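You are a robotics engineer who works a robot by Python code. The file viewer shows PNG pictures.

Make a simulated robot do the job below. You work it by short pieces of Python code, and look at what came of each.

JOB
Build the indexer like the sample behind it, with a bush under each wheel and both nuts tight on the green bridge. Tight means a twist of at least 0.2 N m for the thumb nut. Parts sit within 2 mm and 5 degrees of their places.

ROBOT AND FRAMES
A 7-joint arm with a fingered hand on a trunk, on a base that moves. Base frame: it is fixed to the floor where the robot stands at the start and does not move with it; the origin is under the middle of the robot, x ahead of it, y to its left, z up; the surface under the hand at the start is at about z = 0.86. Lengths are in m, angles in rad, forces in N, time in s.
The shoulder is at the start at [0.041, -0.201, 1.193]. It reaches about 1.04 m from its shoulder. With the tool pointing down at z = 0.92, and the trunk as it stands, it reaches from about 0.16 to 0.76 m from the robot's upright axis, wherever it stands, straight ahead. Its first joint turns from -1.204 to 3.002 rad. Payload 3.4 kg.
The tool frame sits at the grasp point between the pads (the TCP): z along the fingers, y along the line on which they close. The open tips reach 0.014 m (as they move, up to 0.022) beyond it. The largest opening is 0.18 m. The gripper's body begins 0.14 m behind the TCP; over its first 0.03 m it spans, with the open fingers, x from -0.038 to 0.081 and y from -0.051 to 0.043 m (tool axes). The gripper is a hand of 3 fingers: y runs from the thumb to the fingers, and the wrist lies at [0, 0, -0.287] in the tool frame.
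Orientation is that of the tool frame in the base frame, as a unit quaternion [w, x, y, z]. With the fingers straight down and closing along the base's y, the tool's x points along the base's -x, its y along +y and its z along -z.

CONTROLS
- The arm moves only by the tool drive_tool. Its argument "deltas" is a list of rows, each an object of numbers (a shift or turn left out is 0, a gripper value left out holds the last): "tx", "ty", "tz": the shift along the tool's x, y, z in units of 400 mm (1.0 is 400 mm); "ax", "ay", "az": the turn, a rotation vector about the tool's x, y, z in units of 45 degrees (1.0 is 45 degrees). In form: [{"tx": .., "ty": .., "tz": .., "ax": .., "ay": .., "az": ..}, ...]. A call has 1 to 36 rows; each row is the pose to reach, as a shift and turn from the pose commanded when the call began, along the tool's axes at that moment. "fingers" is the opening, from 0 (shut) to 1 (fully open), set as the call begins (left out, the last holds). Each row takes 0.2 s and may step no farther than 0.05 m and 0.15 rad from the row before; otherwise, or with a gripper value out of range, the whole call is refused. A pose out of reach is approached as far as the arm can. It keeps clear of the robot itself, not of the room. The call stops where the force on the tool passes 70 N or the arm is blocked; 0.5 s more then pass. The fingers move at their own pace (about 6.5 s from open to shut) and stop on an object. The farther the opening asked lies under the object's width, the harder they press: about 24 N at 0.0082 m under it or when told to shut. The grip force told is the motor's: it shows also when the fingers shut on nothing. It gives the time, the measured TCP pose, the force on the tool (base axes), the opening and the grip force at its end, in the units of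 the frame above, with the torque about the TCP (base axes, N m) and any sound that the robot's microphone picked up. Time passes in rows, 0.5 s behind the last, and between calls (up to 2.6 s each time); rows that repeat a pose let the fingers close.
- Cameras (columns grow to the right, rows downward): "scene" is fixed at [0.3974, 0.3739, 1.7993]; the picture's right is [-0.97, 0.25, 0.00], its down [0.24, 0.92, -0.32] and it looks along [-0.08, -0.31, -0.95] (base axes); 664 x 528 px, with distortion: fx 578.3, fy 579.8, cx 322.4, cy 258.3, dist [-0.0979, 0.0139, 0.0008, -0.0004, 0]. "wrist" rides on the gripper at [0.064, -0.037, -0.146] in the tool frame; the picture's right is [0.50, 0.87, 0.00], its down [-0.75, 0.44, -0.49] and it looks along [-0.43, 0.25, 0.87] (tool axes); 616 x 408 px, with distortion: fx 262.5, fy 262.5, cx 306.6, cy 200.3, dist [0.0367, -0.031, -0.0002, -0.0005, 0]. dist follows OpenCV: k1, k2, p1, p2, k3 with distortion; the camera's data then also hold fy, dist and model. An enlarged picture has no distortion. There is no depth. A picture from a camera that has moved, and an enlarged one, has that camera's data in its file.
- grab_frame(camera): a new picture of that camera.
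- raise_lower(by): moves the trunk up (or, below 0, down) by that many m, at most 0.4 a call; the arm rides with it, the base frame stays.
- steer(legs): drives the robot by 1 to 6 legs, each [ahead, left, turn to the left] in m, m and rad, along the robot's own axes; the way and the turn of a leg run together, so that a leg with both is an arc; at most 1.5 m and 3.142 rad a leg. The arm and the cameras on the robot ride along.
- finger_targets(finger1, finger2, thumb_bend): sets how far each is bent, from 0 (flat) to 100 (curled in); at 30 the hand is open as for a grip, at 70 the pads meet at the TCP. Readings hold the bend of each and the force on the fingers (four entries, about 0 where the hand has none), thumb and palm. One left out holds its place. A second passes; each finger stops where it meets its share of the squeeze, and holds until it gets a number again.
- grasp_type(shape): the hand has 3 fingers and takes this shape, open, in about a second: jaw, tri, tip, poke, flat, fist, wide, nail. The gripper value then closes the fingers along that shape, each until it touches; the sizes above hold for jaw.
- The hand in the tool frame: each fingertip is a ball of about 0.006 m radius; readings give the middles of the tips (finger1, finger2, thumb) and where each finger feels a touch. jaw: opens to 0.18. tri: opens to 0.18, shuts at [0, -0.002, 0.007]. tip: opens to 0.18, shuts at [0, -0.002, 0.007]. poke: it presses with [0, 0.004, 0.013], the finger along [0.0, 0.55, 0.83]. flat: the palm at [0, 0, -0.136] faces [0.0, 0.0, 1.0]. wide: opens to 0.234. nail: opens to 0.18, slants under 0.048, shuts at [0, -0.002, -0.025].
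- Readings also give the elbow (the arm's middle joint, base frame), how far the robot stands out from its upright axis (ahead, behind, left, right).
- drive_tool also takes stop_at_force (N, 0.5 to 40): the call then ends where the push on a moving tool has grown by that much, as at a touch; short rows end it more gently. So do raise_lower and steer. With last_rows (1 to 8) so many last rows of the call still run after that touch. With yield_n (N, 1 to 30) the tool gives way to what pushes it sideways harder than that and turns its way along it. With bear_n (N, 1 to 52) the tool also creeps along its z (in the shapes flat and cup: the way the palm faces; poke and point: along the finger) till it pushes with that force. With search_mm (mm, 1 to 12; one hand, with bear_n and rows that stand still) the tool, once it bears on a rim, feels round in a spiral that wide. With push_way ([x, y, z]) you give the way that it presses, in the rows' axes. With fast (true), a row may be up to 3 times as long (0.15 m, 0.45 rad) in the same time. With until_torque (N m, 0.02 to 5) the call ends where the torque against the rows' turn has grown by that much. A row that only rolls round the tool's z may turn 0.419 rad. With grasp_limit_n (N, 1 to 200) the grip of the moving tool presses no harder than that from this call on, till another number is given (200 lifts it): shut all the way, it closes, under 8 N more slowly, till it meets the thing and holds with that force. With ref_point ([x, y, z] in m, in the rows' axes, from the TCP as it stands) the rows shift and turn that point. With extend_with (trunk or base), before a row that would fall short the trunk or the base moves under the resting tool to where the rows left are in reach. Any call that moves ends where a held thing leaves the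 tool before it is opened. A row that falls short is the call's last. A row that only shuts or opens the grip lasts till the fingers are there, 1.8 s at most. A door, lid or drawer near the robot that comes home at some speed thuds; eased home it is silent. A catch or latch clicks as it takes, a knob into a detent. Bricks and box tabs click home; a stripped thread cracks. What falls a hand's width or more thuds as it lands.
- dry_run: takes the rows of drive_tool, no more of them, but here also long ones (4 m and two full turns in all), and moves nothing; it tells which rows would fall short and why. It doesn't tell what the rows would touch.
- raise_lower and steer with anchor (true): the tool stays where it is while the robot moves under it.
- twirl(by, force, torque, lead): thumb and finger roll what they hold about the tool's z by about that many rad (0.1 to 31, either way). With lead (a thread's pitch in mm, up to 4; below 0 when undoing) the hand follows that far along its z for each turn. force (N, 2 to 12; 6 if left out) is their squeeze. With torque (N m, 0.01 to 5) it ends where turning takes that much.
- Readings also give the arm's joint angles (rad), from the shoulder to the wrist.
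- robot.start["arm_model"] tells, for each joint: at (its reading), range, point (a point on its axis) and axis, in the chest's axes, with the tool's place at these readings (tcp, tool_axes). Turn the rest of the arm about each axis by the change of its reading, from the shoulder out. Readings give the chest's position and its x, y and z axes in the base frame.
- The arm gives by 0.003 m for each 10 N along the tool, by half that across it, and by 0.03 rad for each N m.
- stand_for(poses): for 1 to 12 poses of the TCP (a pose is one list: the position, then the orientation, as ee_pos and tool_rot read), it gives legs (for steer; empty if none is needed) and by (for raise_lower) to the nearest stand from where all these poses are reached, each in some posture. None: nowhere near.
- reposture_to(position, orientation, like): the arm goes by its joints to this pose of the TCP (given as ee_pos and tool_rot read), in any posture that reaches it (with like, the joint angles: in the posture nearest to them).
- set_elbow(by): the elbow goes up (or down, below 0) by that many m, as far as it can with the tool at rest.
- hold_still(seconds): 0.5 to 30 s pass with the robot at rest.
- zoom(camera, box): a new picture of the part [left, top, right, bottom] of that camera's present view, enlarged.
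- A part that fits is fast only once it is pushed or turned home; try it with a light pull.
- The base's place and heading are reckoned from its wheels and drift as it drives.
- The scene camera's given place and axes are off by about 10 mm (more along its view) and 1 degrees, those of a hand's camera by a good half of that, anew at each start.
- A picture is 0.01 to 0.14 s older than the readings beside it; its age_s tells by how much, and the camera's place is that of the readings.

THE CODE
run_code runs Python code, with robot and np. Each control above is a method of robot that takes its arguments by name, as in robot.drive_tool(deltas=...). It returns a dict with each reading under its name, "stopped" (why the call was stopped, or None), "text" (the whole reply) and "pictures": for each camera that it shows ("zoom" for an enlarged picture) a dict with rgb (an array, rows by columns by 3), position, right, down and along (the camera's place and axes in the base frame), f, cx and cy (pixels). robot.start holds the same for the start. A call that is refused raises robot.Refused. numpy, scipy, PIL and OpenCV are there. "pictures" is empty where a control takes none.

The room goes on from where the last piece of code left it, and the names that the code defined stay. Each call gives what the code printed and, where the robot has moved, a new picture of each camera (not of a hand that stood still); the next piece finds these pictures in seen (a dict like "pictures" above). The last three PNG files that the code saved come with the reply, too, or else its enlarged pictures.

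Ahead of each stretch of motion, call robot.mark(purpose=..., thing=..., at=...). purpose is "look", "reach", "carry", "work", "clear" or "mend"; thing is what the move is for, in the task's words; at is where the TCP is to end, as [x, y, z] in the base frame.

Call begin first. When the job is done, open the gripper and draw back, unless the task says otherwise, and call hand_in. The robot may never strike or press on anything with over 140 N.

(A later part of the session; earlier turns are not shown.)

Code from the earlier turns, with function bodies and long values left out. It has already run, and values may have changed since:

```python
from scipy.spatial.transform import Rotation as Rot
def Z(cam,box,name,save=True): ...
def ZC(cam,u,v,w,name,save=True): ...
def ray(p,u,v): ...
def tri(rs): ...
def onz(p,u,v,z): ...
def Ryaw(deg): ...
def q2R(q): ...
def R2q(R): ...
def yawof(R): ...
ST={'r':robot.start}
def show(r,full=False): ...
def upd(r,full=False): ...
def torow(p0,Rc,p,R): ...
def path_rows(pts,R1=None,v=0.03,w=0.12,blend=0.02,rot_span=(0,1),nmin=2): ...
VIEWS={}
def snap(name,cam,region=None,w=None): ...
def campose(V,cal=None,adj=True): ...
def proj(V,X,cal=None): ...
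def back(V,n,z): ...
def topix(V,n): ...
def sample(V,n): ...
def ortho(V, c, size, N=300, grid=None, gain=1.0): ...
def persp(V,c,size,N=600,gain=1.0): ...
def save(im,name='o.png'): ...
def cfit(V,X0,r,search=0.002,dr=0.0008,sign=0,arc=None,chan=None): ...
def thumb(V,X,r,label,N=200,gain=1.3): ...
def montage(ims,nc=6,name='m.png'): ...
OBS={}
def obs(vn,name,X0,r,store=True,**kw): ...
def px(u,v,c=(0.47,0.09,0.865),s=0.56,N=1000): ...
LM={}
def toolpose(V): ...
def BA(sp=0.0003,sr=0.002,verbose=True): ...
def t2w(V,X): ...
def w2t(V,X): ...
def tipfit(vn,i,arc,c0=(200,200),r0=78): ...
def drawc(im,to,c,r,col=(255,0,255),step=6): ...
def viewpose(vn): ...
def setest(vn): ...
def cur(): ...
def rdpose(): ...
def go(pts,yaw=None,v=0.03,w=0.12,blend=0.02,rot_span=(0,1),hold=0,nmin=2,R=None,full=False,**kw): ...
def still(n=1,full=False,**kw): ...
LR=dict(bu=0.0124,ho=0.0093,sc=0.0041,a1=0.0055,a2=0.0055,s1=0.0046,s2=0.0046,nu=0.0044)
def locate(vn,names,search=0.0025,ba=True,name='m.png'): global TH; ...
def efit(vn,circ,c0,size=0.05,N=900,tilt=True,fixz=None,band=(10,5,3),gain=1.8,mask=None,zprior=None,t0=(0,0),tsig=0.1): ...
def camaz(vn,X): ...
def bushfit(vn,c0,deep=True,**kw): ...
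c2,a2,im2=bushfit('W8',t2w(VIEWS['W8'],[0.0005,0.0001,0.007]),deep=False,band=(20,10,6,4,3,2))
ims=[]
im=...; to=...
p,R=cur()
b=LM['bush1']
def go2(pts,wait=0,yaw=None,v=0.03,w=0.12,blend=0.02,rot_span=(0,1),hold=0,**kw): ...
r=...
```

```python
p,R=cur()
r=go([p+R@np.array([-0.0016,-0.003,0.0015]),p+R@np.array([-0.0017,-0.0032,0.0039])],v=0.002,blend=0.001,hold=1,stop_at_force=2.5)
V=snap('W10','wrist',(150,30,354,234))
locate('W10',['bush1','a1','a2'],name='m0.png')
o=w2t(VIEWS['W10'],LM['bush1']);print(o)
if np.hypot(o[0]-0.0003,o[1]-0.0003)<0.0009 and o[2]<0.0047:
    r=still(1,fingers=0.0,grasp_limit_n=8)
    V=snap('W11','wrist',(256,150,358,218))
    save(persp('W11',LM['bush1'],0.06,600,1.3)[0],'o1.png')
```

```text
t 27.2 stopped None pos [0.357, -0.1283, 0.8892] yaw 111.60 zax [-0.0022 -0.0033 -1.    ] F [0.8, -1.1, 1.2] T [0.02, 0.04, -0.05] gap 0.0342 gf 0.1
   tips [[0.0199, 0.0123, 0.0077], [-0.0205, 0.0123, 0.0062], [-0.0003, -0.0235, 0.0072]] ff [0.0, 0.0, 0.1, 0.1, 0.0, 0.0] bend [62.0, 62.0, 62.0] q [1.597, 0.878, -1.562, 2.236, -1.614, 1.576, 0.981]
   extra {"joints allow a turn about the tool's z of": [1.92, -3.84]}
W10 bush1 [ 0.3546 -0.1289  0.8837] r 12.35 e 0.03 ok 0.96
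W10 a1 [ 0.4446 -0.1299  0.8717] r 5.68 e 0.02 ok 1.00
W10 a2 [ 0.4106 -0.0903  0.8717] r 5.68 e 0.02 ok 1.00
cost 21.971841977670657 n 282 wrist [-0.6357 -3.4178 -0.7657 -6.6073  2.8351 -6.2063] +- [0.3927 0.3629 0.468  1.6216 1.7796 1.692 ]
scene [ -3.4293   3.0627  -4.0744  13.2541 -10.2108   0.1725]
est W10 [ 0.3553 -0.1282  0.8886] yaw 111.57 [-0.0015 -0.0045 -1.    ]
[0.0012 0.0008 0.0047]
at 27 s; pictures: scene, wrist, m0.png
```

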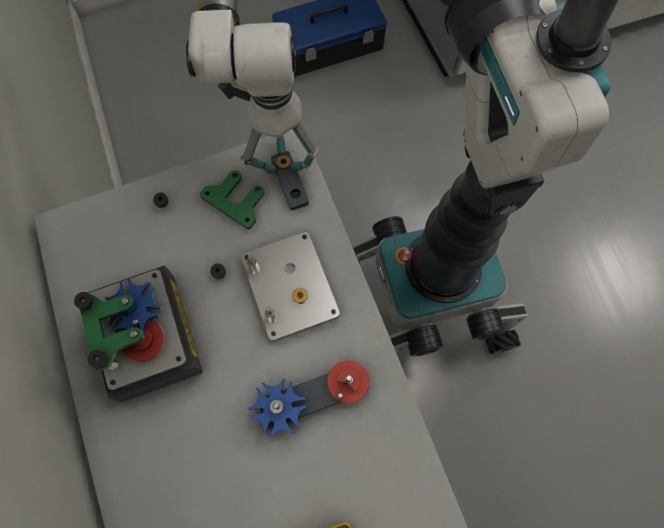

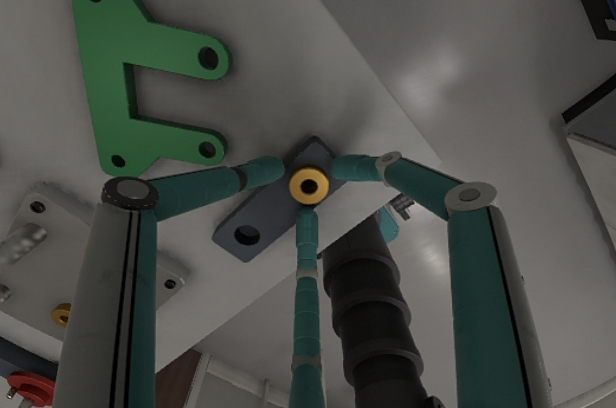

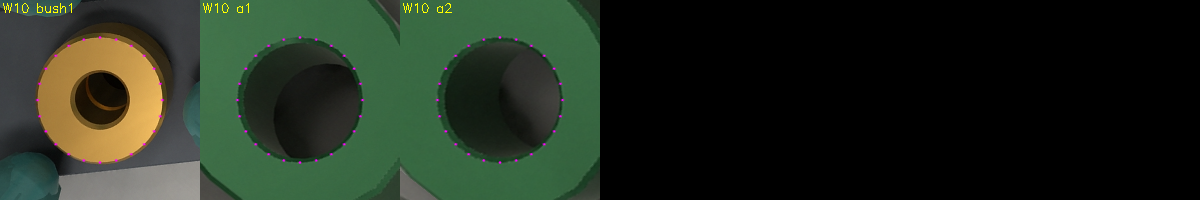

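```python
p,R=cur()
r=go([p+R@np.array([0.0007,0.0004,0.0007])],nmin=1,hold=4,fingers=0.0,grasp_limit_n=8)
V=snap('W11','wrist',(256,150,358,218))
c,a,im1=bushfit('W11',t2w(V,[0.0005,0.0003,0.004]),band=(12,8,4,3,2))
if r['gripper_force']>6:
    p,R=cur();h1=LM['hole1']
    robot.mark(purpose='carry',thing='bush',at=[h1[0],h1[1],0.888])
    r=go([p+[0,0,0.022]],v=0.005)
    V=snap('W12','wrist',(256,150,358,218))
    c,a,im2=bushfit('W12',t2w(V,[0.0005,0.0003,0.005]),band=(20,12,8,4,3,2));montage([im1,im2],2)
```

```text
t 28.7 stopped None pos [0.357, -0.1294, 0.8877] yaw 111.60 zax [-0.0022 -0.0033 -1.    ] F [0.1, -0.1, 1.3] T [0.02, 0.02, -0.01] gap 0.0239 gf 7.9
   tips [[0.015, 0.0088, 0.0065], [-0.0148, 0.0083, 0.0066], [0.0002, -0.0158, 0.0061]] ff [7.9, 8.9, 0.0, 0.0, 7.1, 0.0] bend [65.0, 65.0, 65.0] q [1.595, 0.878, -1.562, 2.236, -1.616, 1.574, 0.979]
   extra {'mean force': [-0.42, 0.37, 2.04], 'touch': [[0.0118, 0.0074, 0.0075], [-0.0123, 0.0073, 0.0082], [0.0004, -0.0112, 0.0076]], "joints allow a turn about the tool's z of": [1.92, -3.84]}
W11 c [ 0.3557 -0.1305  0.8832] axis [ 0.0034 -0.0019  1.    ] sd [0.0195 0.0148 0.0494 1.2466 1.0497] rms px 0.26 n 460 tool [0.0014 0.0008 0.0041]
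t 29.9 stopped stopped in row 5: the held thing left the tool; the commanded pose is now the measured one pos [0.3577, -0.1295, 0.9036] yaw 111.60 zax [-0.0022 -0.0033 -1.    ] F [0.0, -0.5, 0.3] T [0.02, -0.02, 0.01] gap 0.0136 gf 0.0
   tips [[0.0064, 0.0017, 0.0039], [-0.0052, 0.0029, 0.0039], [-0.0001, -0.0076, 0.0054]] ff [0.0, 0.0, 0.0, 0.0, 0.0, 0.0] bend [71.0, 71.0, 67.0] q [1.618, 0.881, -1.539, 2.236, -1.581, 1.597, 0.977]
   extra {"joints allow a turn about the tool's z of": [1.92, -3.84], 'stopped in row 5': 'the held thing left the tool; the commanded pose is now the measured one'}
W12 c [ 0.3587 -0.1299  0.9031] axis [0.0403 0.0484 0.998 ] sd [0.0791 0.0655 0.2245 2.7361 2.9408] rms px 0.66 n 77 tool [ 0.0015 -0.0005 -0.0003]
at 30 s; pictures: scene, wrist, m.png
```

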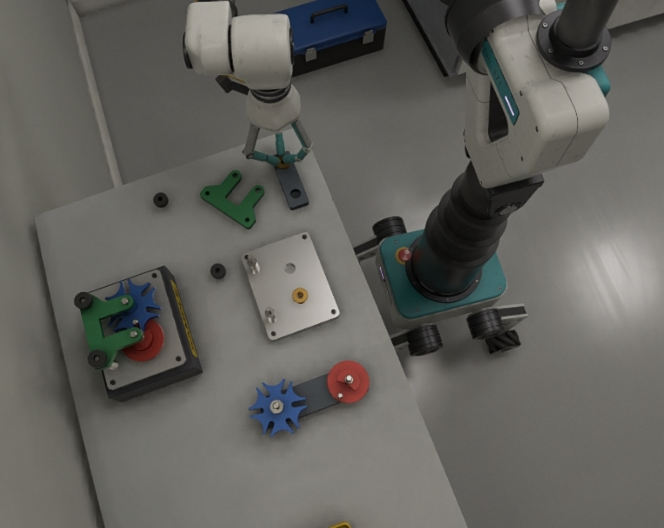

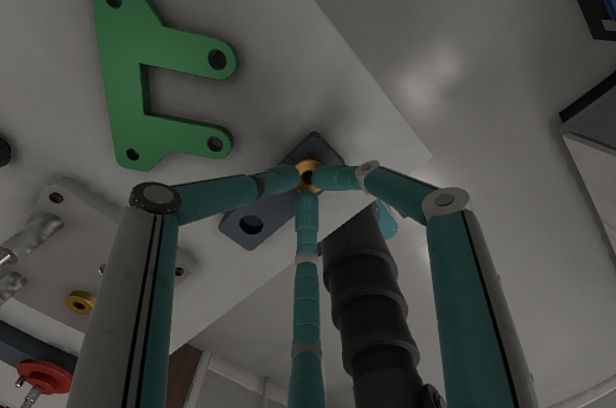

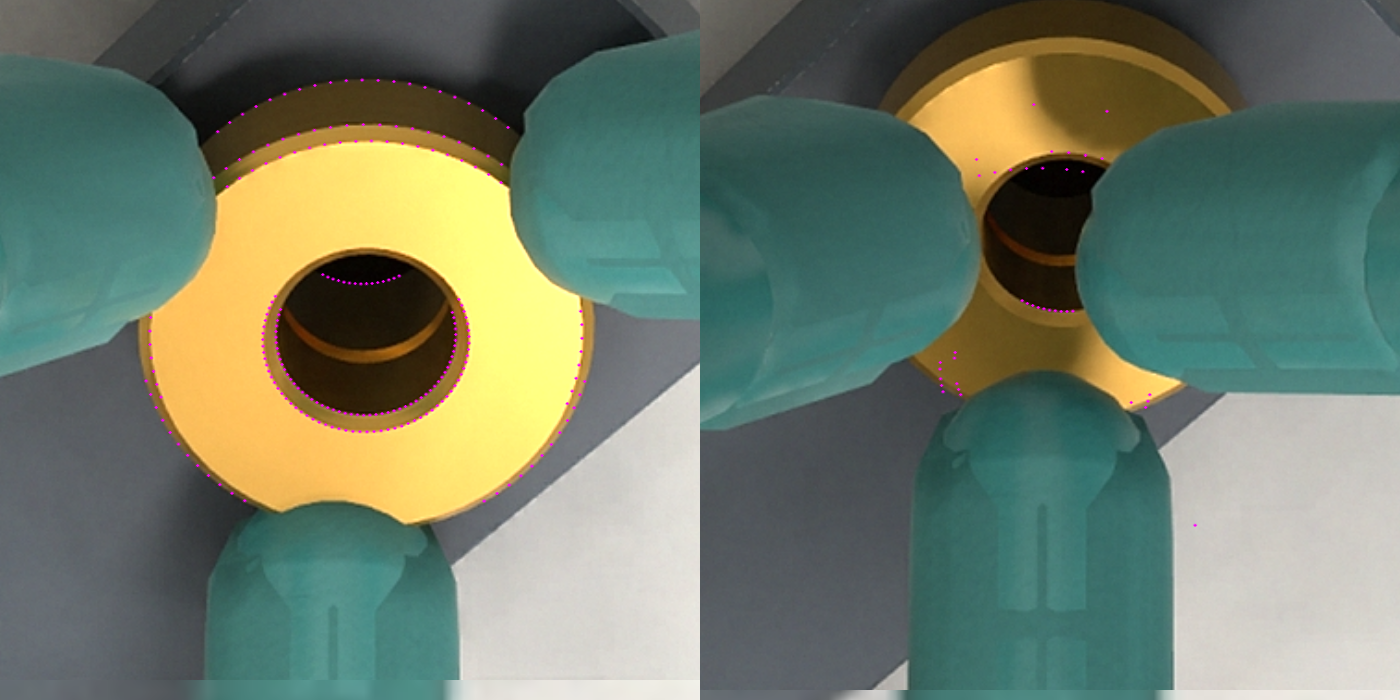

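```python
b=LM['bush1']
robot.mark(purpose='mend',thing='bush',at=[b[0],b[1],0.88])
r=upd(robot.grasp_type(shape='nail'),True)
r=still(1,fingers=0.2)
if r['finger_gap']>0.04: r=still(1,fingers=0.2)
V=snap('W13','wrist',(100,30,510,302))
locate('W13',['a1','a2','s2','scB'],name='m0.png')
c,a,im1=bushfit('W13',LM['bush1'],band=(12,8,4,3,2));print(LM['bush1'])
save(persp('W13',t2w(V,[0,0,0]),0.1,800,1.3)[0],'o1.png')
Z('scene',[230,105,330,185],'z')
None
```

```text
t 31.0 stopped None pos [0.3577, -0.1293, 0.9037] yaw 111.60 zax [-0.0022 -0.0033 -1.    ] F [0.3, -0.9, -0.6] T [0.0, 0.0, 0.01] gap 0.1789 gf 0.1
   tips [[0.082, 0.0469, 0.008], [-0.0815, 0.0466, 0.0075], [0.0001, -0.0921, 0.0088]] ff [0.1, 0.0, 0.0, 0.1, 0.0, 0.0] bend [31.0, 31.0, 30.0] q [1.618, 0.88, -1.539, 2.236, -1.58, 1.597, 0.977]
clock: 31.0
ee_pos: [0.3577, -0.1293, 0.9037]
tool_rot: [0.002, 0.827, -0.562, 0.0]
wrist_force: [0.3, -0.9, -0.6]
torque: [0.0, 0.0, 0.01]
finger_gap: 0.1789
gripper_force: 0.1
shape: nail
bend: [31.0, 31.0, 30.0]
finger forces: [0.1, 0.0, 0.0, 0.1, 0.0, 0.0]
fingertips: [[0.082, 0.0469, 0.008], [-0.0815, 0.0466, 0.0075], [0.0001, -0.0921, 0.0088]]
joint angles: [1.618, 0.88, -1.539, 2.236, -1.58, 1.597, 0.977]
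elbow: [0.3099, -0.4762, 1.1863]
trunk travel left (down, up): [-0.3, 0.242]
robot x, y, heading: [-0.0022, -0.0012, 0.003]
stands out: [0.466, 0.255, 0.237, 0.551]
chest position: [0.0259, -0.0043, 1.1936]
chest axes: [[0.9972, 0.0003, -0.0747], [0.0, 1.0, 0.0042], [0.0747, -0.0041, 0.9972]]
t 33.6 stopped None pos [0.3577, -0.1293, 0.9036] yaw 111.60 zax [-0.0022 -0.0033 -1.    ] F [-0.2, 0.8, -0.7] T [-0.01, -0.01, 0.0] gap 0.0355 gf 0.2
   tips [[0.0212, 0.0116, -0.0247], [-0.0189, 0.0119, -0.0244], [0.0, -0.0237, -0.025]] ff [0.1, 0.0, 0.1, 0.0, 0.1, 0.0] bend [67.0, 68.0, 48.0] q [1.618, 0.88, -1.539, 2.236, -1.58, 1.597, 0.979]
   extra {'mean force': [0.04, 0.11, -0.2], "joints allow a turn about the tool's z of": [1.92, -3.84]}
W13 a1 [ 0.446  -0.131   0.8719] r 5.64 e 0.02 ok 1.00
W13 a2 [ 0.4124 -0.0917  0.8719] r 5.63 e 0.03 ok 1.00
W13 s2 [ 0.4425 -0.0411  0.8718] r 4.63 e 0.04 ok 1.00
W13 scB [0.453  0.0274 0.8786] r 4.21 e 0.11 ok 0.70
cost 73.39182304431128 n 296 wrist [-0.4572 -3.3396 -0.7112 -6.2478  1.8645 -7.0173] +- [0.3905 0.3641 0.4708 1.6205 1.7722 1.6805]
scene [ -1.9662   3.2683  -3.8523  13.3824 -11.7169  -0.5317]
big ('W13', 's2') [3.2477 3.5789]
big ('W13', 'scB') [-11.4258  -5.3279]
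est W13 [ 0.3565 -0.1283  0.9037] yaw 110.96 [-0.0023 -0.0016 -1.    ]
W13 c [ 0.3556 -0.1295  0.8837] axis [ 0.0036 -0.0053  1.    ] sd [0.0166 0.013  0.0478 1.1222 0.9452] rms px 0.21 n 540 tool [0.0008 0.0012 0.02  ]
[ 0.3552 -0.1297  0.8836]
at 34 s; pictures: scene, wrist, m0.png, o1.png, z.png
```

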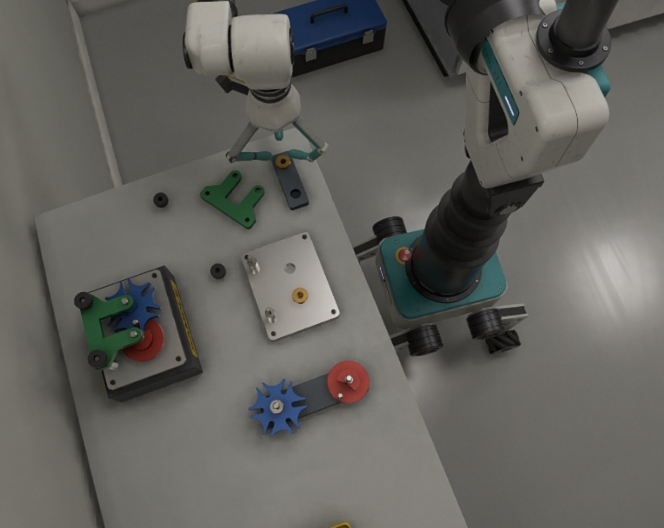

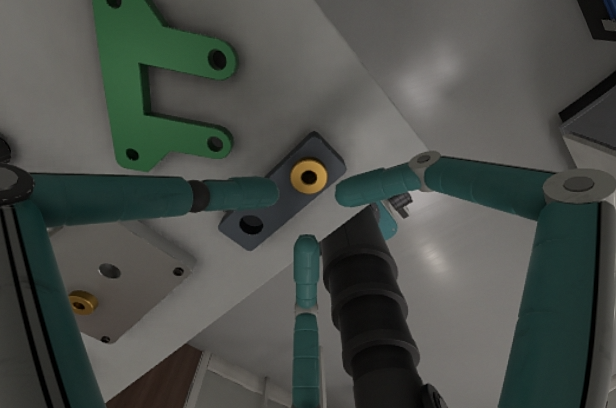

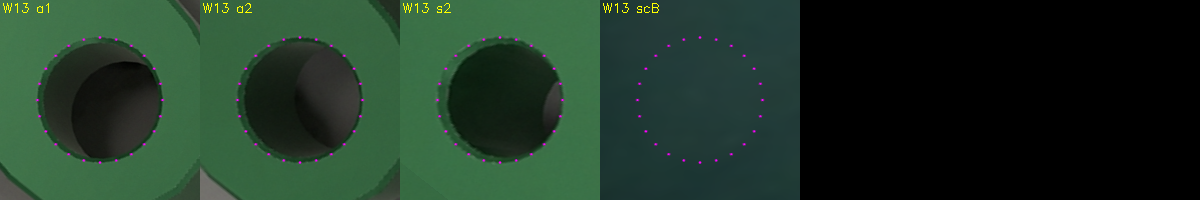

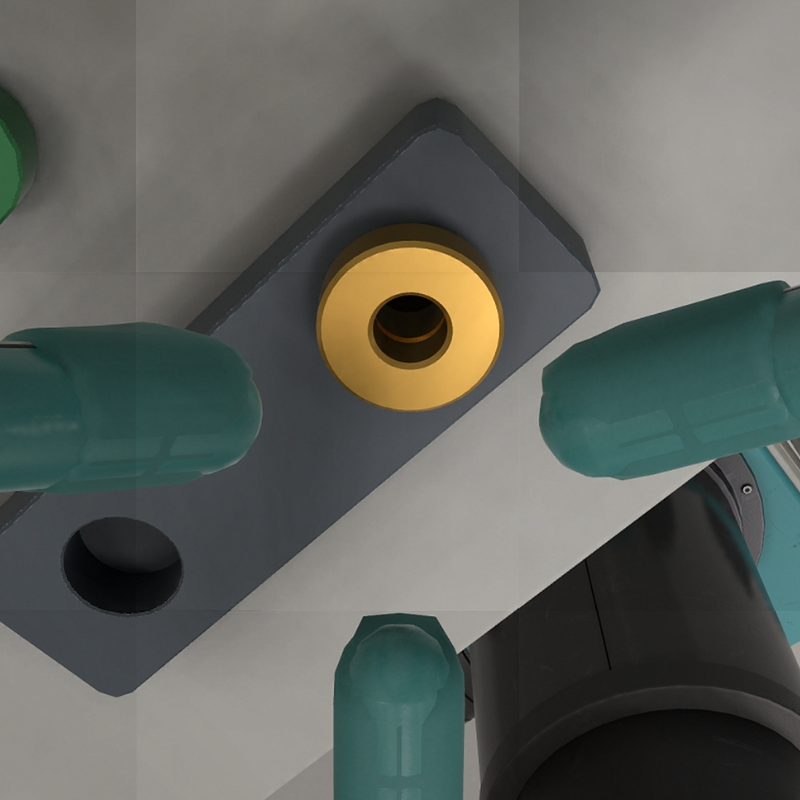

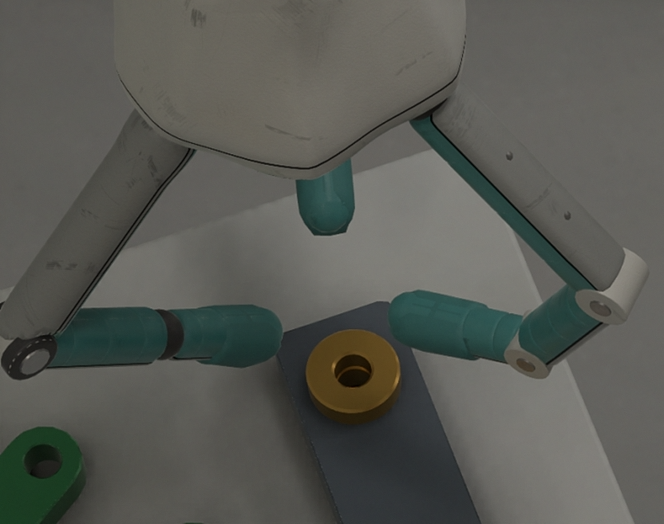

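```python
OBS.pop(('W13','scB'));locate('W13',['scA','bush1'],name='m0.png')
o=w2t(VIEWS['W13'],LM['bush1']);print(o)
p,R=cur()
lat=np.array([o[0]-0.0005,o[1]-0.0001,0])
r=go([p+R@lat+[0,0,-0.041]],v=0.012)
V=snap('W14','wrist',(100,30,410,302))
locate('W14',['a1','a2','bush1'],name='m0.png')
o=w2t(VIEWS['W14'],LM['bush1']);print(o)
save(persp('W14',LM['bush1'],0.06,800,1.3)[0],'o1.png')
```

```text
W13 scA [0.3536 0.0192 0.8783] r 4.23 e 0.08 ok 0.91
W13 bush1 [ 0.3555 -0.1294  0.8836] r 12.34 e 0.02 ok 1.00
cost 30.114397642765045 n 298 wrist [-0.7897 -3.4189 -0.6586 -6.7661  3.5751 -6.7003] +- [0.3844 0.3615 0.4719 1.6046 1.7416 1.6644]
scene [ -2.4768   2.9515  -3.9146  12.9452 -11.1831  -0.2109]
est W13 [ 0.3564 -0.1286  0.9042] yaw 111.48 [-0.0026 -0.0055 -1.    ]
[0.0004 0.0014 0.0207]
t 35.0 stopped None pos [0.3554, -0.1304, 0.8624] yaw 111.60 zax [-0.0022 -0.0033 -1.    ] F [0.0, 0.0, 0.2] T [0.01, -0.03, 0.0] gap 0.0355 gf 0.0
   tips [[0.0212, 0.0116, -0.0247], [-0.0213, 0.0123, -0.0254], [0.0, -0.0237, -0.025]] ff [0.0, 0.1, 0.0, 0.0, 0.0, 0.1] bend [67.0, 67.0, 48.0] q [1.546, 0.881, -1.58, 2.232, -1.676, 1.55, 0.976]
   extra {"joints allow a turn about the tool's z of": [2.094, -3.84]}
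W14 a1 [ 0.4461 -0.1309  0.8716] r 5.62 e 0.02 ok 1.00
W14 a2 [ 0.4125 -0.0918  0.8716] r 5.62 e 0.02 ok 1.00
W14 bush1 [ 0.3575 -0.1302  0.8834] r 12.22 e 0.07 ok 0.93
cost 35.64358313311624 n 310 wrist [-0.7851 -3.4232 -0.5757 -6.9007  3.5832 -7.3634] +- [0.3814 0.3615 0.4752 1.5955 1.7348 1.6467]
scene [ -1.5068   2.6402  -4.0814  12.4085 -12.1354  -0.6355]
est W14 [ 0.3554 -0.1295  0.8631] yaw 111.52 [ 0.0002 -0.0058 -1.    ]
[ 0.0002  0.0001 -0.0199]
at 35 s; pictures: scene, wrist, m0.png, o1.png
```

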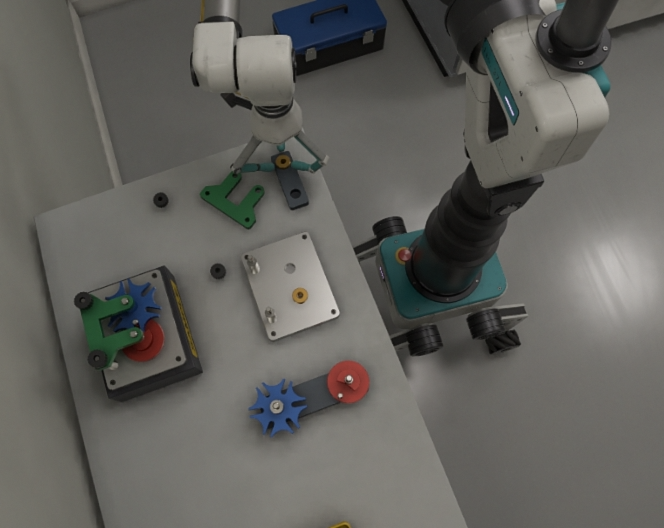

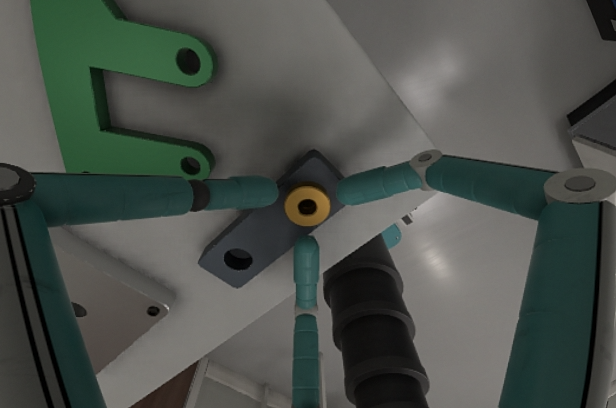

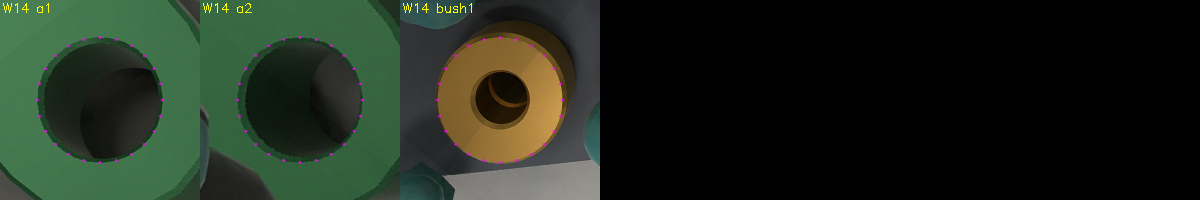

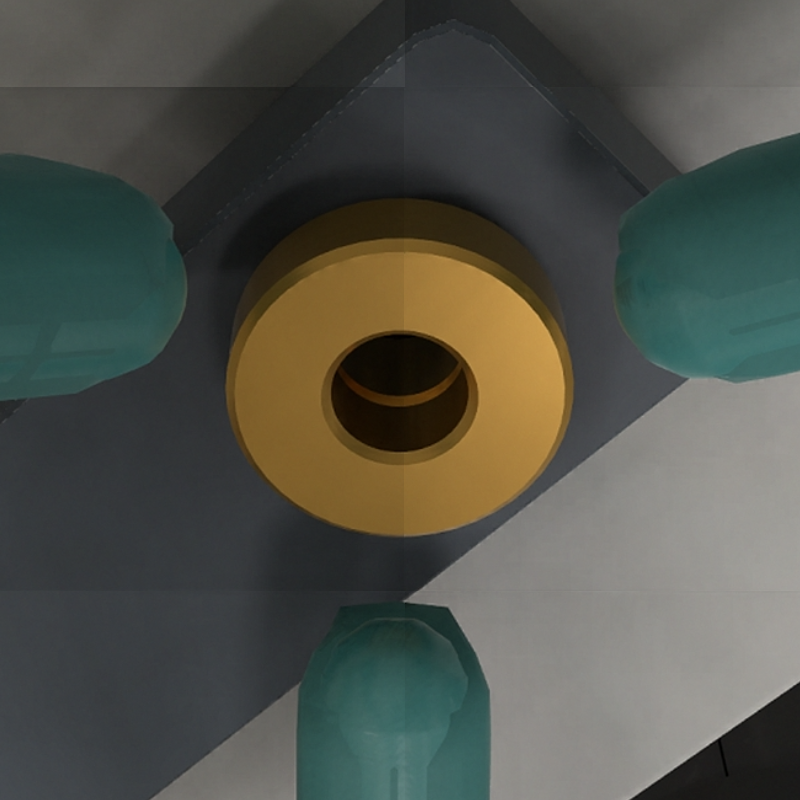

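```python
p,R=cur()
r=go([p+[0,0,-0.0085]],v=0.0016,hold=1,stop_at_force=2.5)
V=snap('W15','wrist',(256,175,358,243))
c,a,im1=bushfit('W15',LM['bush1'],band=(20,12,8,4,3,2));save(im1)
```

```text
t 37.5 stopped stopped in row 9: the force on the tool changed by as much as was asked; the commanded pose now lies on the row's line, as far along as the tool got pos [0.3569, -0.1287, 0.8555] yaw 111.60 zax [-0.0022 -0.0033 -1.    ] F [0.4, -0.1, 0.7] T [0.04, 0.0, -0.01] gap 0.0361 gf 0.1
   tips [[0.0212, 0.0116, -0.0247], [-0.0213, 0.0123, -0.0254], [0.0, -0.0237, -0.025]] ff [0.1, 0.2, 0.1, 0.0, 0.0, 0.1] bend [67.0, 67.0, 48.0] q [1.531, 0.88, -1.587, 2.227, -1.695, 1.541, 0.972]
   extra {"joints allow a turn about the tool's z of": [2.094, -3.84], 'stopped in row 9': "the force on the tool changed by as much as was asked; the commanded pose now lies on the row's line, as far along as the tool got"}
W15 c [ 0.3567 -0.1295  0.8829] axis [ 0.0058 -0.0052  1.    ] sd [0.0194 0.0147 0.0388 1.1528 1.0304] rms px 0.36 n 529 tool [ 0.0005  0.001  -0.0286]
at 37 s; pictures: scene, wrist, o.png
```

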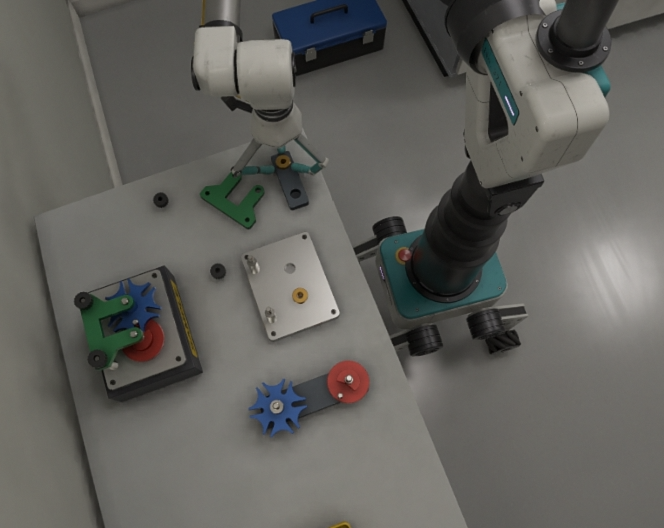

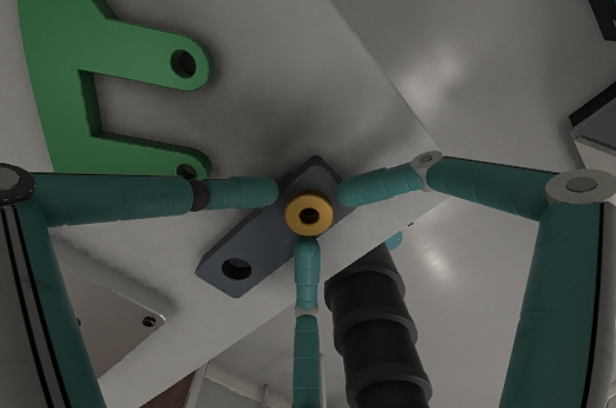

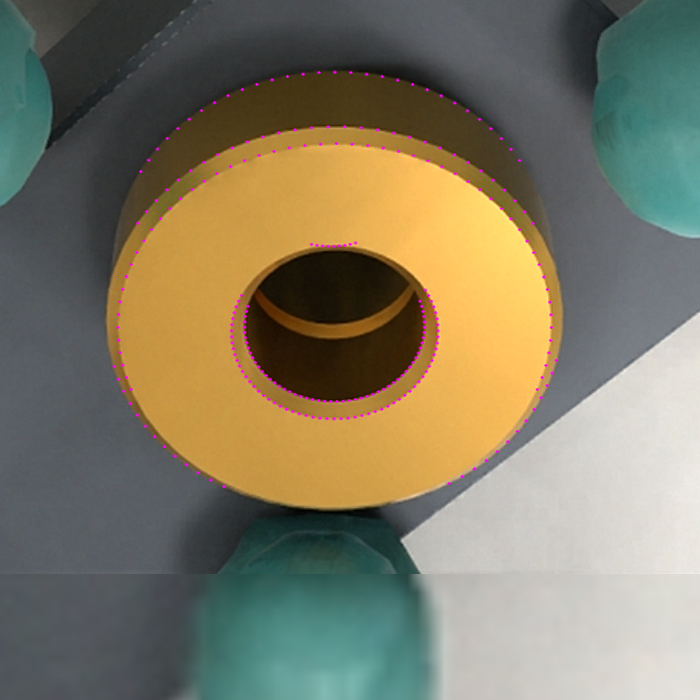

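```python
r=still(5,fingers=0.0,grasp_limit_n=8,bear_n=3)
V=snap('W16','wrist',(256,180,358,248))
c,a,im1=bushfit('W16',t2w(V,[0.0005,0.001,-0.0286]),deep=False,band=(20,12,8,4,3,2));save(im1)
```

```text
t 40.0 stopped None pos [0.3574, -0.1296, 0.8544] yaw 111.51 zax [ 0.0005 -0.0028 -1.    ] F [2.9, 1.3, 2.6] T [0.01, 0.0, -0.07] gap 0.0243 gf 8.1
   tips [[0.0155, 0.0081, -0.0257], [-0.0162, 0.0081, -0.0256], [-0.0005, -0.0184, -0.0257]] ff [5.9, 6.8, 0.0, 0.0, 8.7, 0.1] bend [71.0, 71.0, 48.0] q [1.529, 0.881, -1.587, 2.227, -1.696, 1.539, 0.974]
   extra {'mean force': [2.87, 0.98, 2.49], 'touch': [[0.0111, 0.0067, -0.0258], [-0.0123, 0.0077, -0.0257], [-0.0041, -0.0168, -0.0188]], "joints allow a turn about the tool's z of": [2.094, -3.84]}
W16 c [ 0.3581 -0.1299  0.8836] axis [0.0615 0.0135 0.998 ] sd [0.0228 0.0179 0.0455 1.504  1.3817] rms px 0.21 n 453 tool [ 0.0005  0.0006 -0.0302]
at 40 s; pictures: scene, wrist, o.png
```

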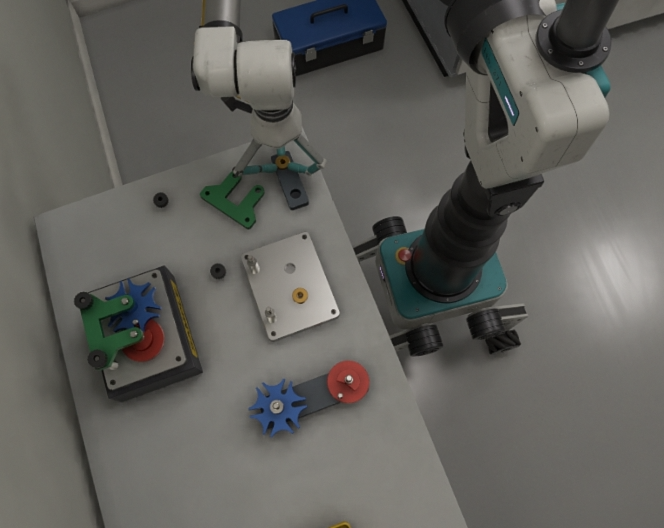

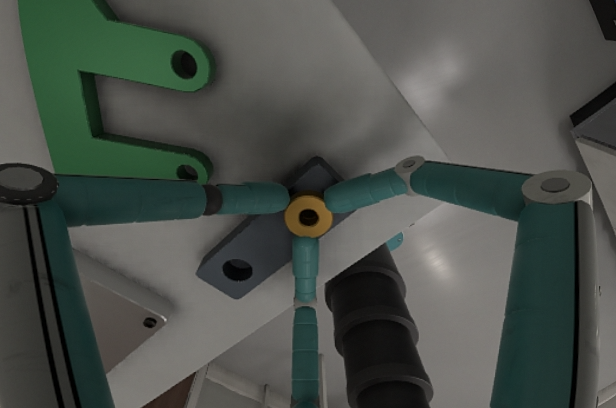

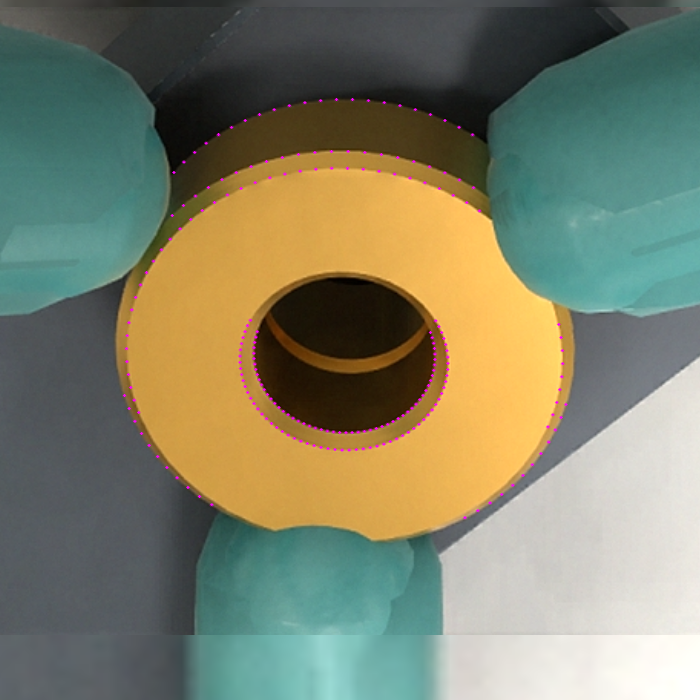

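```python
p,R=cur()
r=go([p+[0,0,0.0019]],nmin=2,hold=2)
V=snap('W17','wrist',(256,180,358,248))
c,a,im1=bushfit('W17',t2w(V,[0.0005,0.001,-0.0295]),deep=False,band=(20,12,8,4,3,2));save(im1)
```

```text
t 40.9 stopped None pos [0.3564, -0.1289, 0.8553] yaw 111.51 zax [-0.0034 -0.005  -1.    ] F [2.4, 1.7, -0.5] T [-0.01, 0.04, -0.08] gap 0.0239 gf 8.2
   tips [[0.0155, 0.0081, -0.0257], [-0.0162, 0.0081, -0.0256], [-0.0005, -0.0184, -0.0257]] ff [5.0, 5.9, 0.0, 0.1, 7.5, 0.0] bend [71.0, 71.0, 48.0] q [1.531, 0.88, -1.587, 2.227, -1.695, 1.541, 0.974]
   extra {'mean force': [2.06, 1.23, 0.31], 'touch': [[0.0114, 0.0058, -0.0257], [-0.0121, 0.0071, -0.0263], [-0.0045, -0.0163, -0.0184]], "joints allow a turn about the tool's z of": [2.094, -3.84]}
W17 c [ 0.3576 -0.1295  0.8852] axis [0.088  0.0139 0.996 ] sd [0.0227 0.0177 0.0452 1.5835 1.4444] rms px 0.23 n 450 tool [ 0.0005  0.     -0.0298]
at 41 s; pictures: scene, wrist, o.png
```

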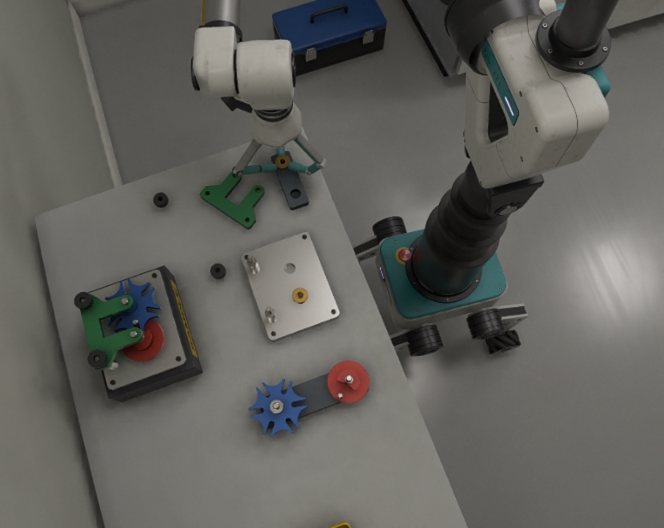

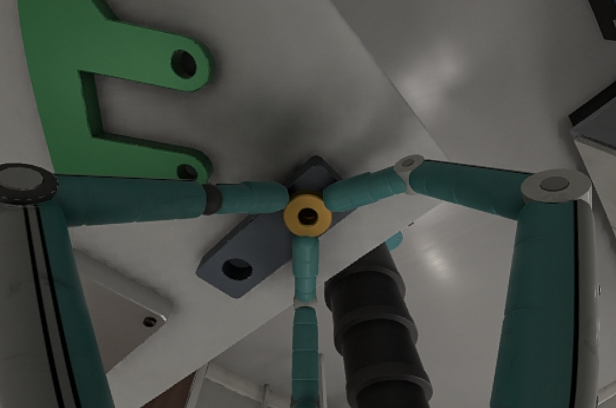

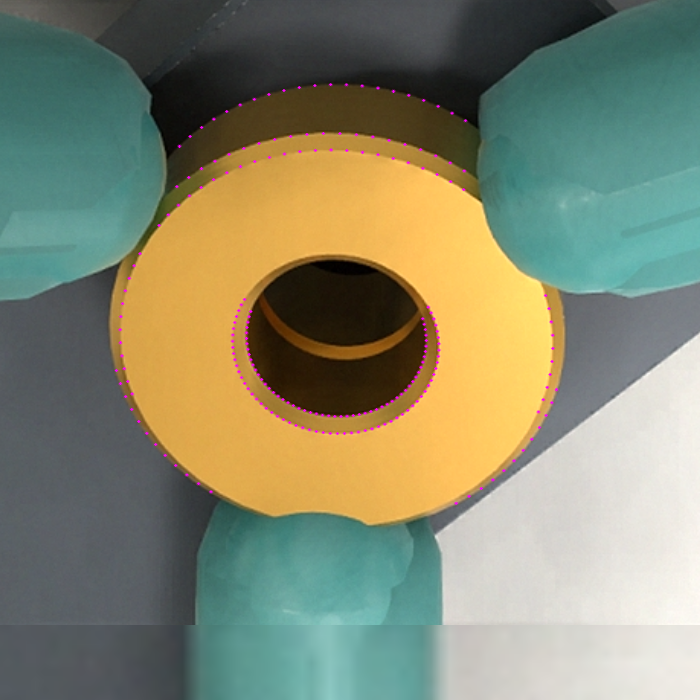

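```python
p,R=cur()
r=go([p+[0,0,0.004]],nmin=3,hold=1)
V=snap('W18','wrist',(256,180,358,248))
c,a,im1=bushfit('W18',t2w(V,[0.0005,0.0005,-0.029]),deep=False,band=(20,12,8,4,3,2),t0=(-0.01,0.08));save(im1)
```

```text
t 41.9 stopped None pos [0.3564, -0.13, 0.8585] yaw 111.60 zax [-0.0022 -0.0033 -1.    ] F [-0.5, 0.1, -0.5] T [-0.02, 0.0, -0.02] gap 0.023 gf 8.3
   tips [[0.0157, 0.0069, -0.0257], [-0.015, 0.0091, -0.0256], [0.0001, -0.0157, -0.0266]] ff [5.9, 6.1, 0.1, 0.0, 5.4, 0.1] bend [71.0, 71.0, 48.0] q [1.536, 0.883, -1.581, 2.231, -1.686, 1.546, 0.974]
   extra {'touch': [[0.0123, 0.0054, -0.025], [-0.0126, 0.0067, -0.0254], [0.0003, -0.0119, -0.0263]], "joints allow a turn about the tool's z of": [2.094, -3.84]}
W18 c [ 0.3566 -0.1294  0.8875] axis [ 0.028  -0.0194  0.9994] sd [0.0249 0.019  0.0489 1.6293 1.4663] rms px 0.19 n 422 tool [ 0.0008  0.0006 -0.0295]
at 42 s; pictures: scene, wrist, o.png
```

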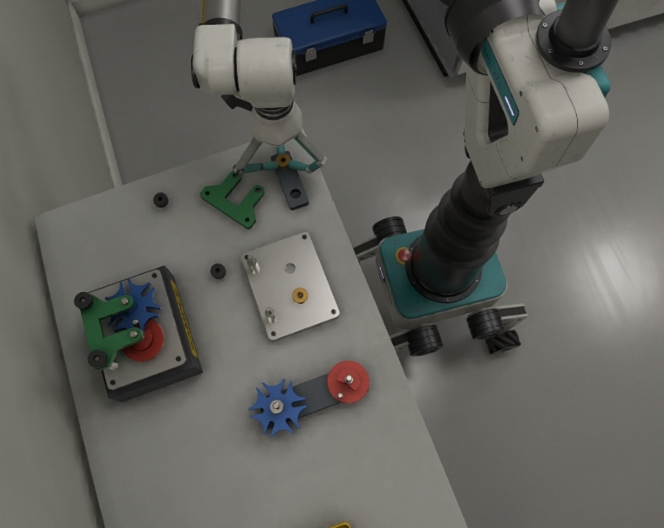

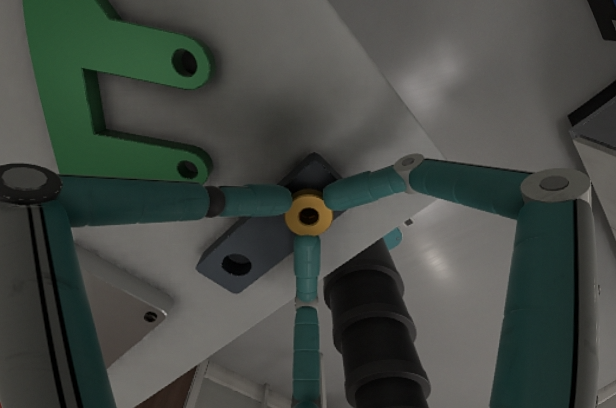

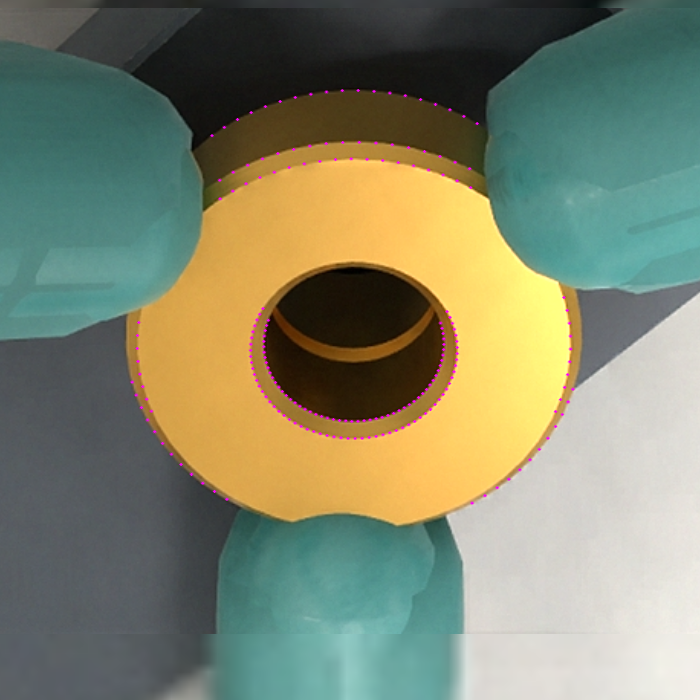

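```python
ST['est']=(np.array([0.3560,-0.1295,0.8590]),cur()[1])
p,R=cur();h1=LM['hole1']
robot.mark(purpose='carry',thing='bush',at=[h1[0],h1[1],0.8545])
r=go([[p[0],p[1],0.9],[h1[0],h1[1],0.91],[h1[0],h1[1],0.872]],v=0.016,blend=0.02)
V=snap('W19','wrist')
c,a,im1=bushfit('W19',t2w(V,[0.0005,0.0005,-0.029]),deep=False,band=(20,12,8,4,3,2));save(im1)
```

```text
t 47.2 stopped None pos [0.3894, 0.0667, 0.8712] yaw 111.60 zax [-0.0022 -0.0033 -1.    ] F [0.0, -0.1, 0.2] T [-0.02, 0.03, -0.03] gap 0.0231 gf 8.1
   tips [[0.0146, 0.009, -0.0255], [-0.015, 0.0091, -0.0256], [0.0001, -0.0157, -0.0266]] ff [6.3, 6.9, 0.0, 0.1, 4.8, 0.1] bend [71.0, 71.0, 48.0] q [1.56, 0.304, -1.567, 1.866, -1.655, 1.58, 1.185]
   extra {'touch': [[0.0114, 0.0067, -0.0258], [-0.0116, 0.0069, -0.0253], [0.0004, -0.0117, -0.0251]], "joints allow a turn about the tool's z of": [1.745, -4.189]}
W19 c [0.3897 0.0656 0.9014] axis [0.0737 0.012  0.9972] sd [0.025  0.0188 0.0488 1.6024 1.4987] rms px 0.24 n 421 tool [ 0.0007  0.0003 -0.0295]
at 47 s; pictures: scene, wrist, o.png
```

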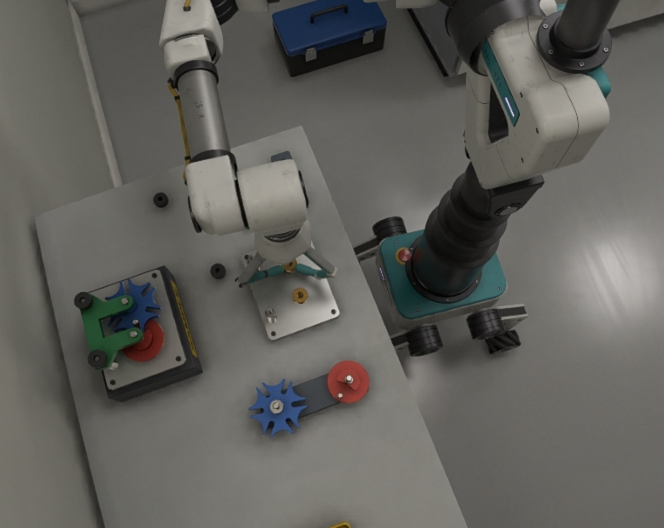

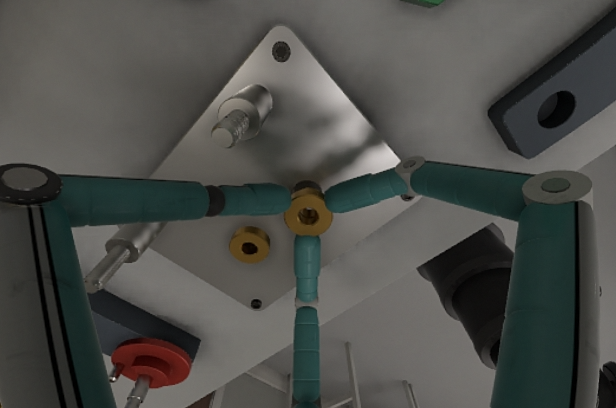

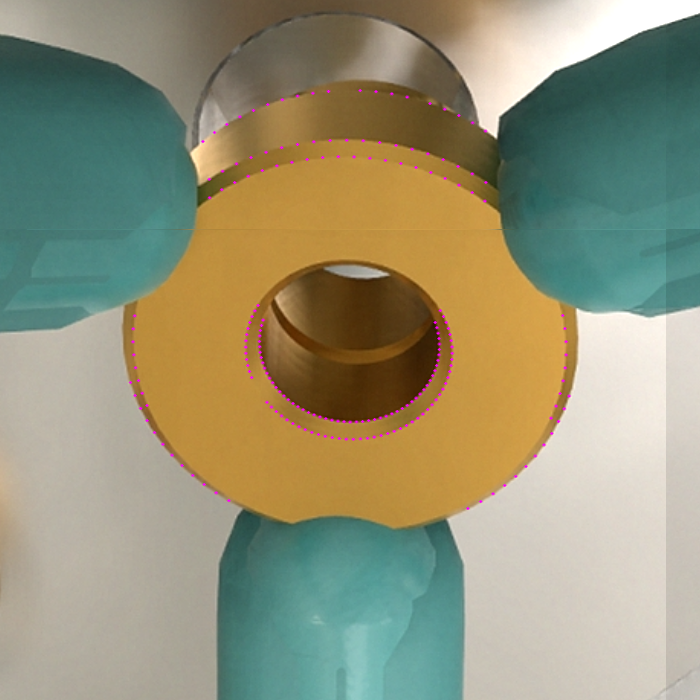

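```python
LM['B2']=LM['hole2']+[0,0.0004,0.0084];LR['B2']=0.01233;LR['B1']=0.01233
TH=[];obs('S9','B2',LM['B2'],0.01233,search=0.001,dr=0.0002);obs('S9','hole1',LM['hole1'],0.0095,search=0.001,dr=0.0002)
for k in ['scA','scC','scD']: obs('S9',k,LM[k],0.0041,search=0.001,dr=0.0002)
locate('W19',['scB','scC','B2'],name='m0.png')
V=VIEWS['W19']
cB2,aB2,im0=bushfit('W19',LM['B2'],deep=False,band=(8,4,3,2))
c,a,im1=bushfit('W19',t2w(V,[0.0007,0.0003,-0.0295]),deep=True,band=(8,4,3,2),t0=(-0.012,0.07))
az=camaz('W19',LM['hole1'])
ch,_,im2=efit('W19',[(0.0095,0,[(az-80,az+70)])],LM['hole1']+[0,0,0.0004],size=0.04,N=700,tilt=False,zprior=(LM['hole1'][2]+0.0004,1e-5),band=(8,4,3))
montage([im0,im1,im2],3)
print(LM['hole1'],LM['hole2'],LM['B2'],'bottom',c-0.019*a)
```

```text
S9 B2 [0.3837 0.1187 0.8837] r 12.36 e 0.02 ok 1.00
S9 hole1 [0.3892 0.0666 0.8753] r 9.55 e 0.04 ok 1.00
S9 scA [0.352  0.0182 0.8781] r 4.14 e 0.03 ok 1.00
S9 scC [0.3368 0.1578 0.8781] r 4.15 e 0.04 ok 1.00
S9 scD [0.4404 0.1693 0.8781] r 4.15 e 0.03 ok 1.00
W19 scB [0.4564 0.0292 0.8781] r 4.21 e 0.02 ok 1.00
W19 scC [0.3374 0.1576 0.8781] r 4.22 e 0.09 ok 0.91
W19 B2 [0.3844 0.1183 0.8837] r 12.38 e 0.07 ok 0.85
cost 37.0516657269337 n 335 wrist [-0.771  -3.4039 -0.5319 -6.849   3.314  -7.0801] +- [0.3785 0.3547 0.4741 1.5525 1.7033 1.6272]
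scene [ -1.1512   2.5974  -3.8061  12.3287 -12.6213  -0.1027]
est W19 [0.3892 0.0665 0.8717] yaw 111.61 [-0.0006 -0.0029 -1.    ]
W19 c [0.384  0.1183 0.884 ] axis [-0.0012 -0.0022  1.    ] sd [0.0267 0.0399 0.0553 1.0179 1.0522] rms px 0.31 n 491 tool [-0.05   -0.0143 -0.0125]
W19 c [0.3891 0.066  0.9011] axis [0.0782 0.0078 0.9969] sd [0.0205 0.0155 0.04   1.2167 1.1077] rms px 0.30 n 452 tool [ 0.0005  0.0004 -0.0294]
W19 c [0.3891 0.0667 0.8757] axis [-0. -0.  1.] sd [0.0139 0.0132 0.01   0.01   0.01  ] rms px 0.95 n 75 tool [-0.0001  0.     -0.004 ]
[0.3892 0.0666 0.8753] [0.3836 0.1184 0.8753] [0.3838 0.1186 0.8836] bottom [0.3876 0.0658 0.8821]
at 47 s; pictures: m0.png
```

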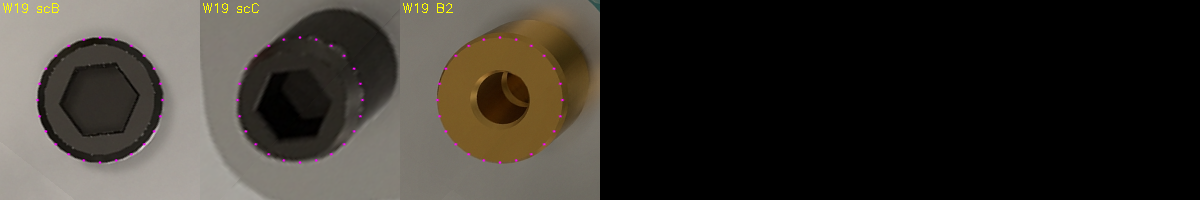

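```python
def align(c,a,ctgt):
    p,R=cur();a=np.array(a)/np.linalg.norm(a);w=np.cross(a,[0,0,1.]);n=np.linalg.norm(w)
    dR=Rot.from_rotvec(w/max(n,1e-9)*np.arcsin(n)).as_matrix()
    return np.array(ctgt)+dR@(p-np.array(c)),dR@R
pt,Rt=align([0.3889,0.0663,0.9007],[0.072,0.011,0.997],[0.3892,0.0667,0.8965])
r=go([pt],R=Rt,v=0.002,w=0.025)
V=snap('W20','wrist',(210,10,414,330))
locate('W20',['scB','scC','B2'],name='m0.png')
c,a,im1=bushfit('W20',t2w(V,[0.0005,0.0004,-0.0295]),deep=True,band=(8,4,3,2));save(im1)
print(LM['hole1'],'bottom',c-0.019*a)
```

```text
t 48.6 stopped None pos [0.3922, 0.069, 0.8684] yaw 111.54 zax [ 0.0721  0.0065 -0.9974] F [0.3, -0.4, -1.2] T [0.0, 0.01, -0.02] gap 0.0231 gf 7.9
   tips [[0.0146, 0.009, -0.0255], [-0.015, 0.0091, -0.0256], [0.0001, -0.0157, -0.0266]] ff [6.4, 6.9, 0.0, 0.0, 4.7, 0.0] bend [71.0, 71.0, 48.0] q [1.569, 0.302, -1.581, 1.918, -1.723, 1.564, 1.239]
   extra {'touch': [[0.0112, 0.0071, -0.0265], [-0.0119, 0.0067, -0.0248], [-0.0001, -0.0119, -0.026]], "joints allow a turn about the tool's z of": [1.92, -4.189]}
W20 scB [0.4574 0.0299 0.8781] r 4.22 e 0.02 ok 1.00
W20 scC [0.338  0.1587 0.8781] r 4.23 e 0.08 ok 0.93
W20 B2 [0.3851 0.1193 0.8836] r 12.39 e 0.05 ok 0.81
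cost 39.8574922530337 n 347 wrist [-0.7275 -3.358  -0.4731 -6.7752  2.9942 -6.7155] +- [0.3784 0.3542 0.4755 1.5451 1.6931 1.6256]
scene [ -1.3899   2.6328  -4.1371  12.1928 -12.4516   0.4483]
est W20 [0.3919 0.068  0.8677] yaw 111.61 [ 0.0716  0.0082 -0.9974]
W20 c [0.3896 0.0671 0.897 ] axis [ 0.0074 -0.0016  1.    ] sd [0.0176 0.016  0.0414 1.1826 1.1443] rms px 0.31 n 436 tool [ 0.0006  0.0004 -0.0294]
[0.3894 0.0667 0.8753] bottom [0.3895 0.0671 0.878 ]
at 49 s; pictures: scene, wrist, m0.png, o.png
```

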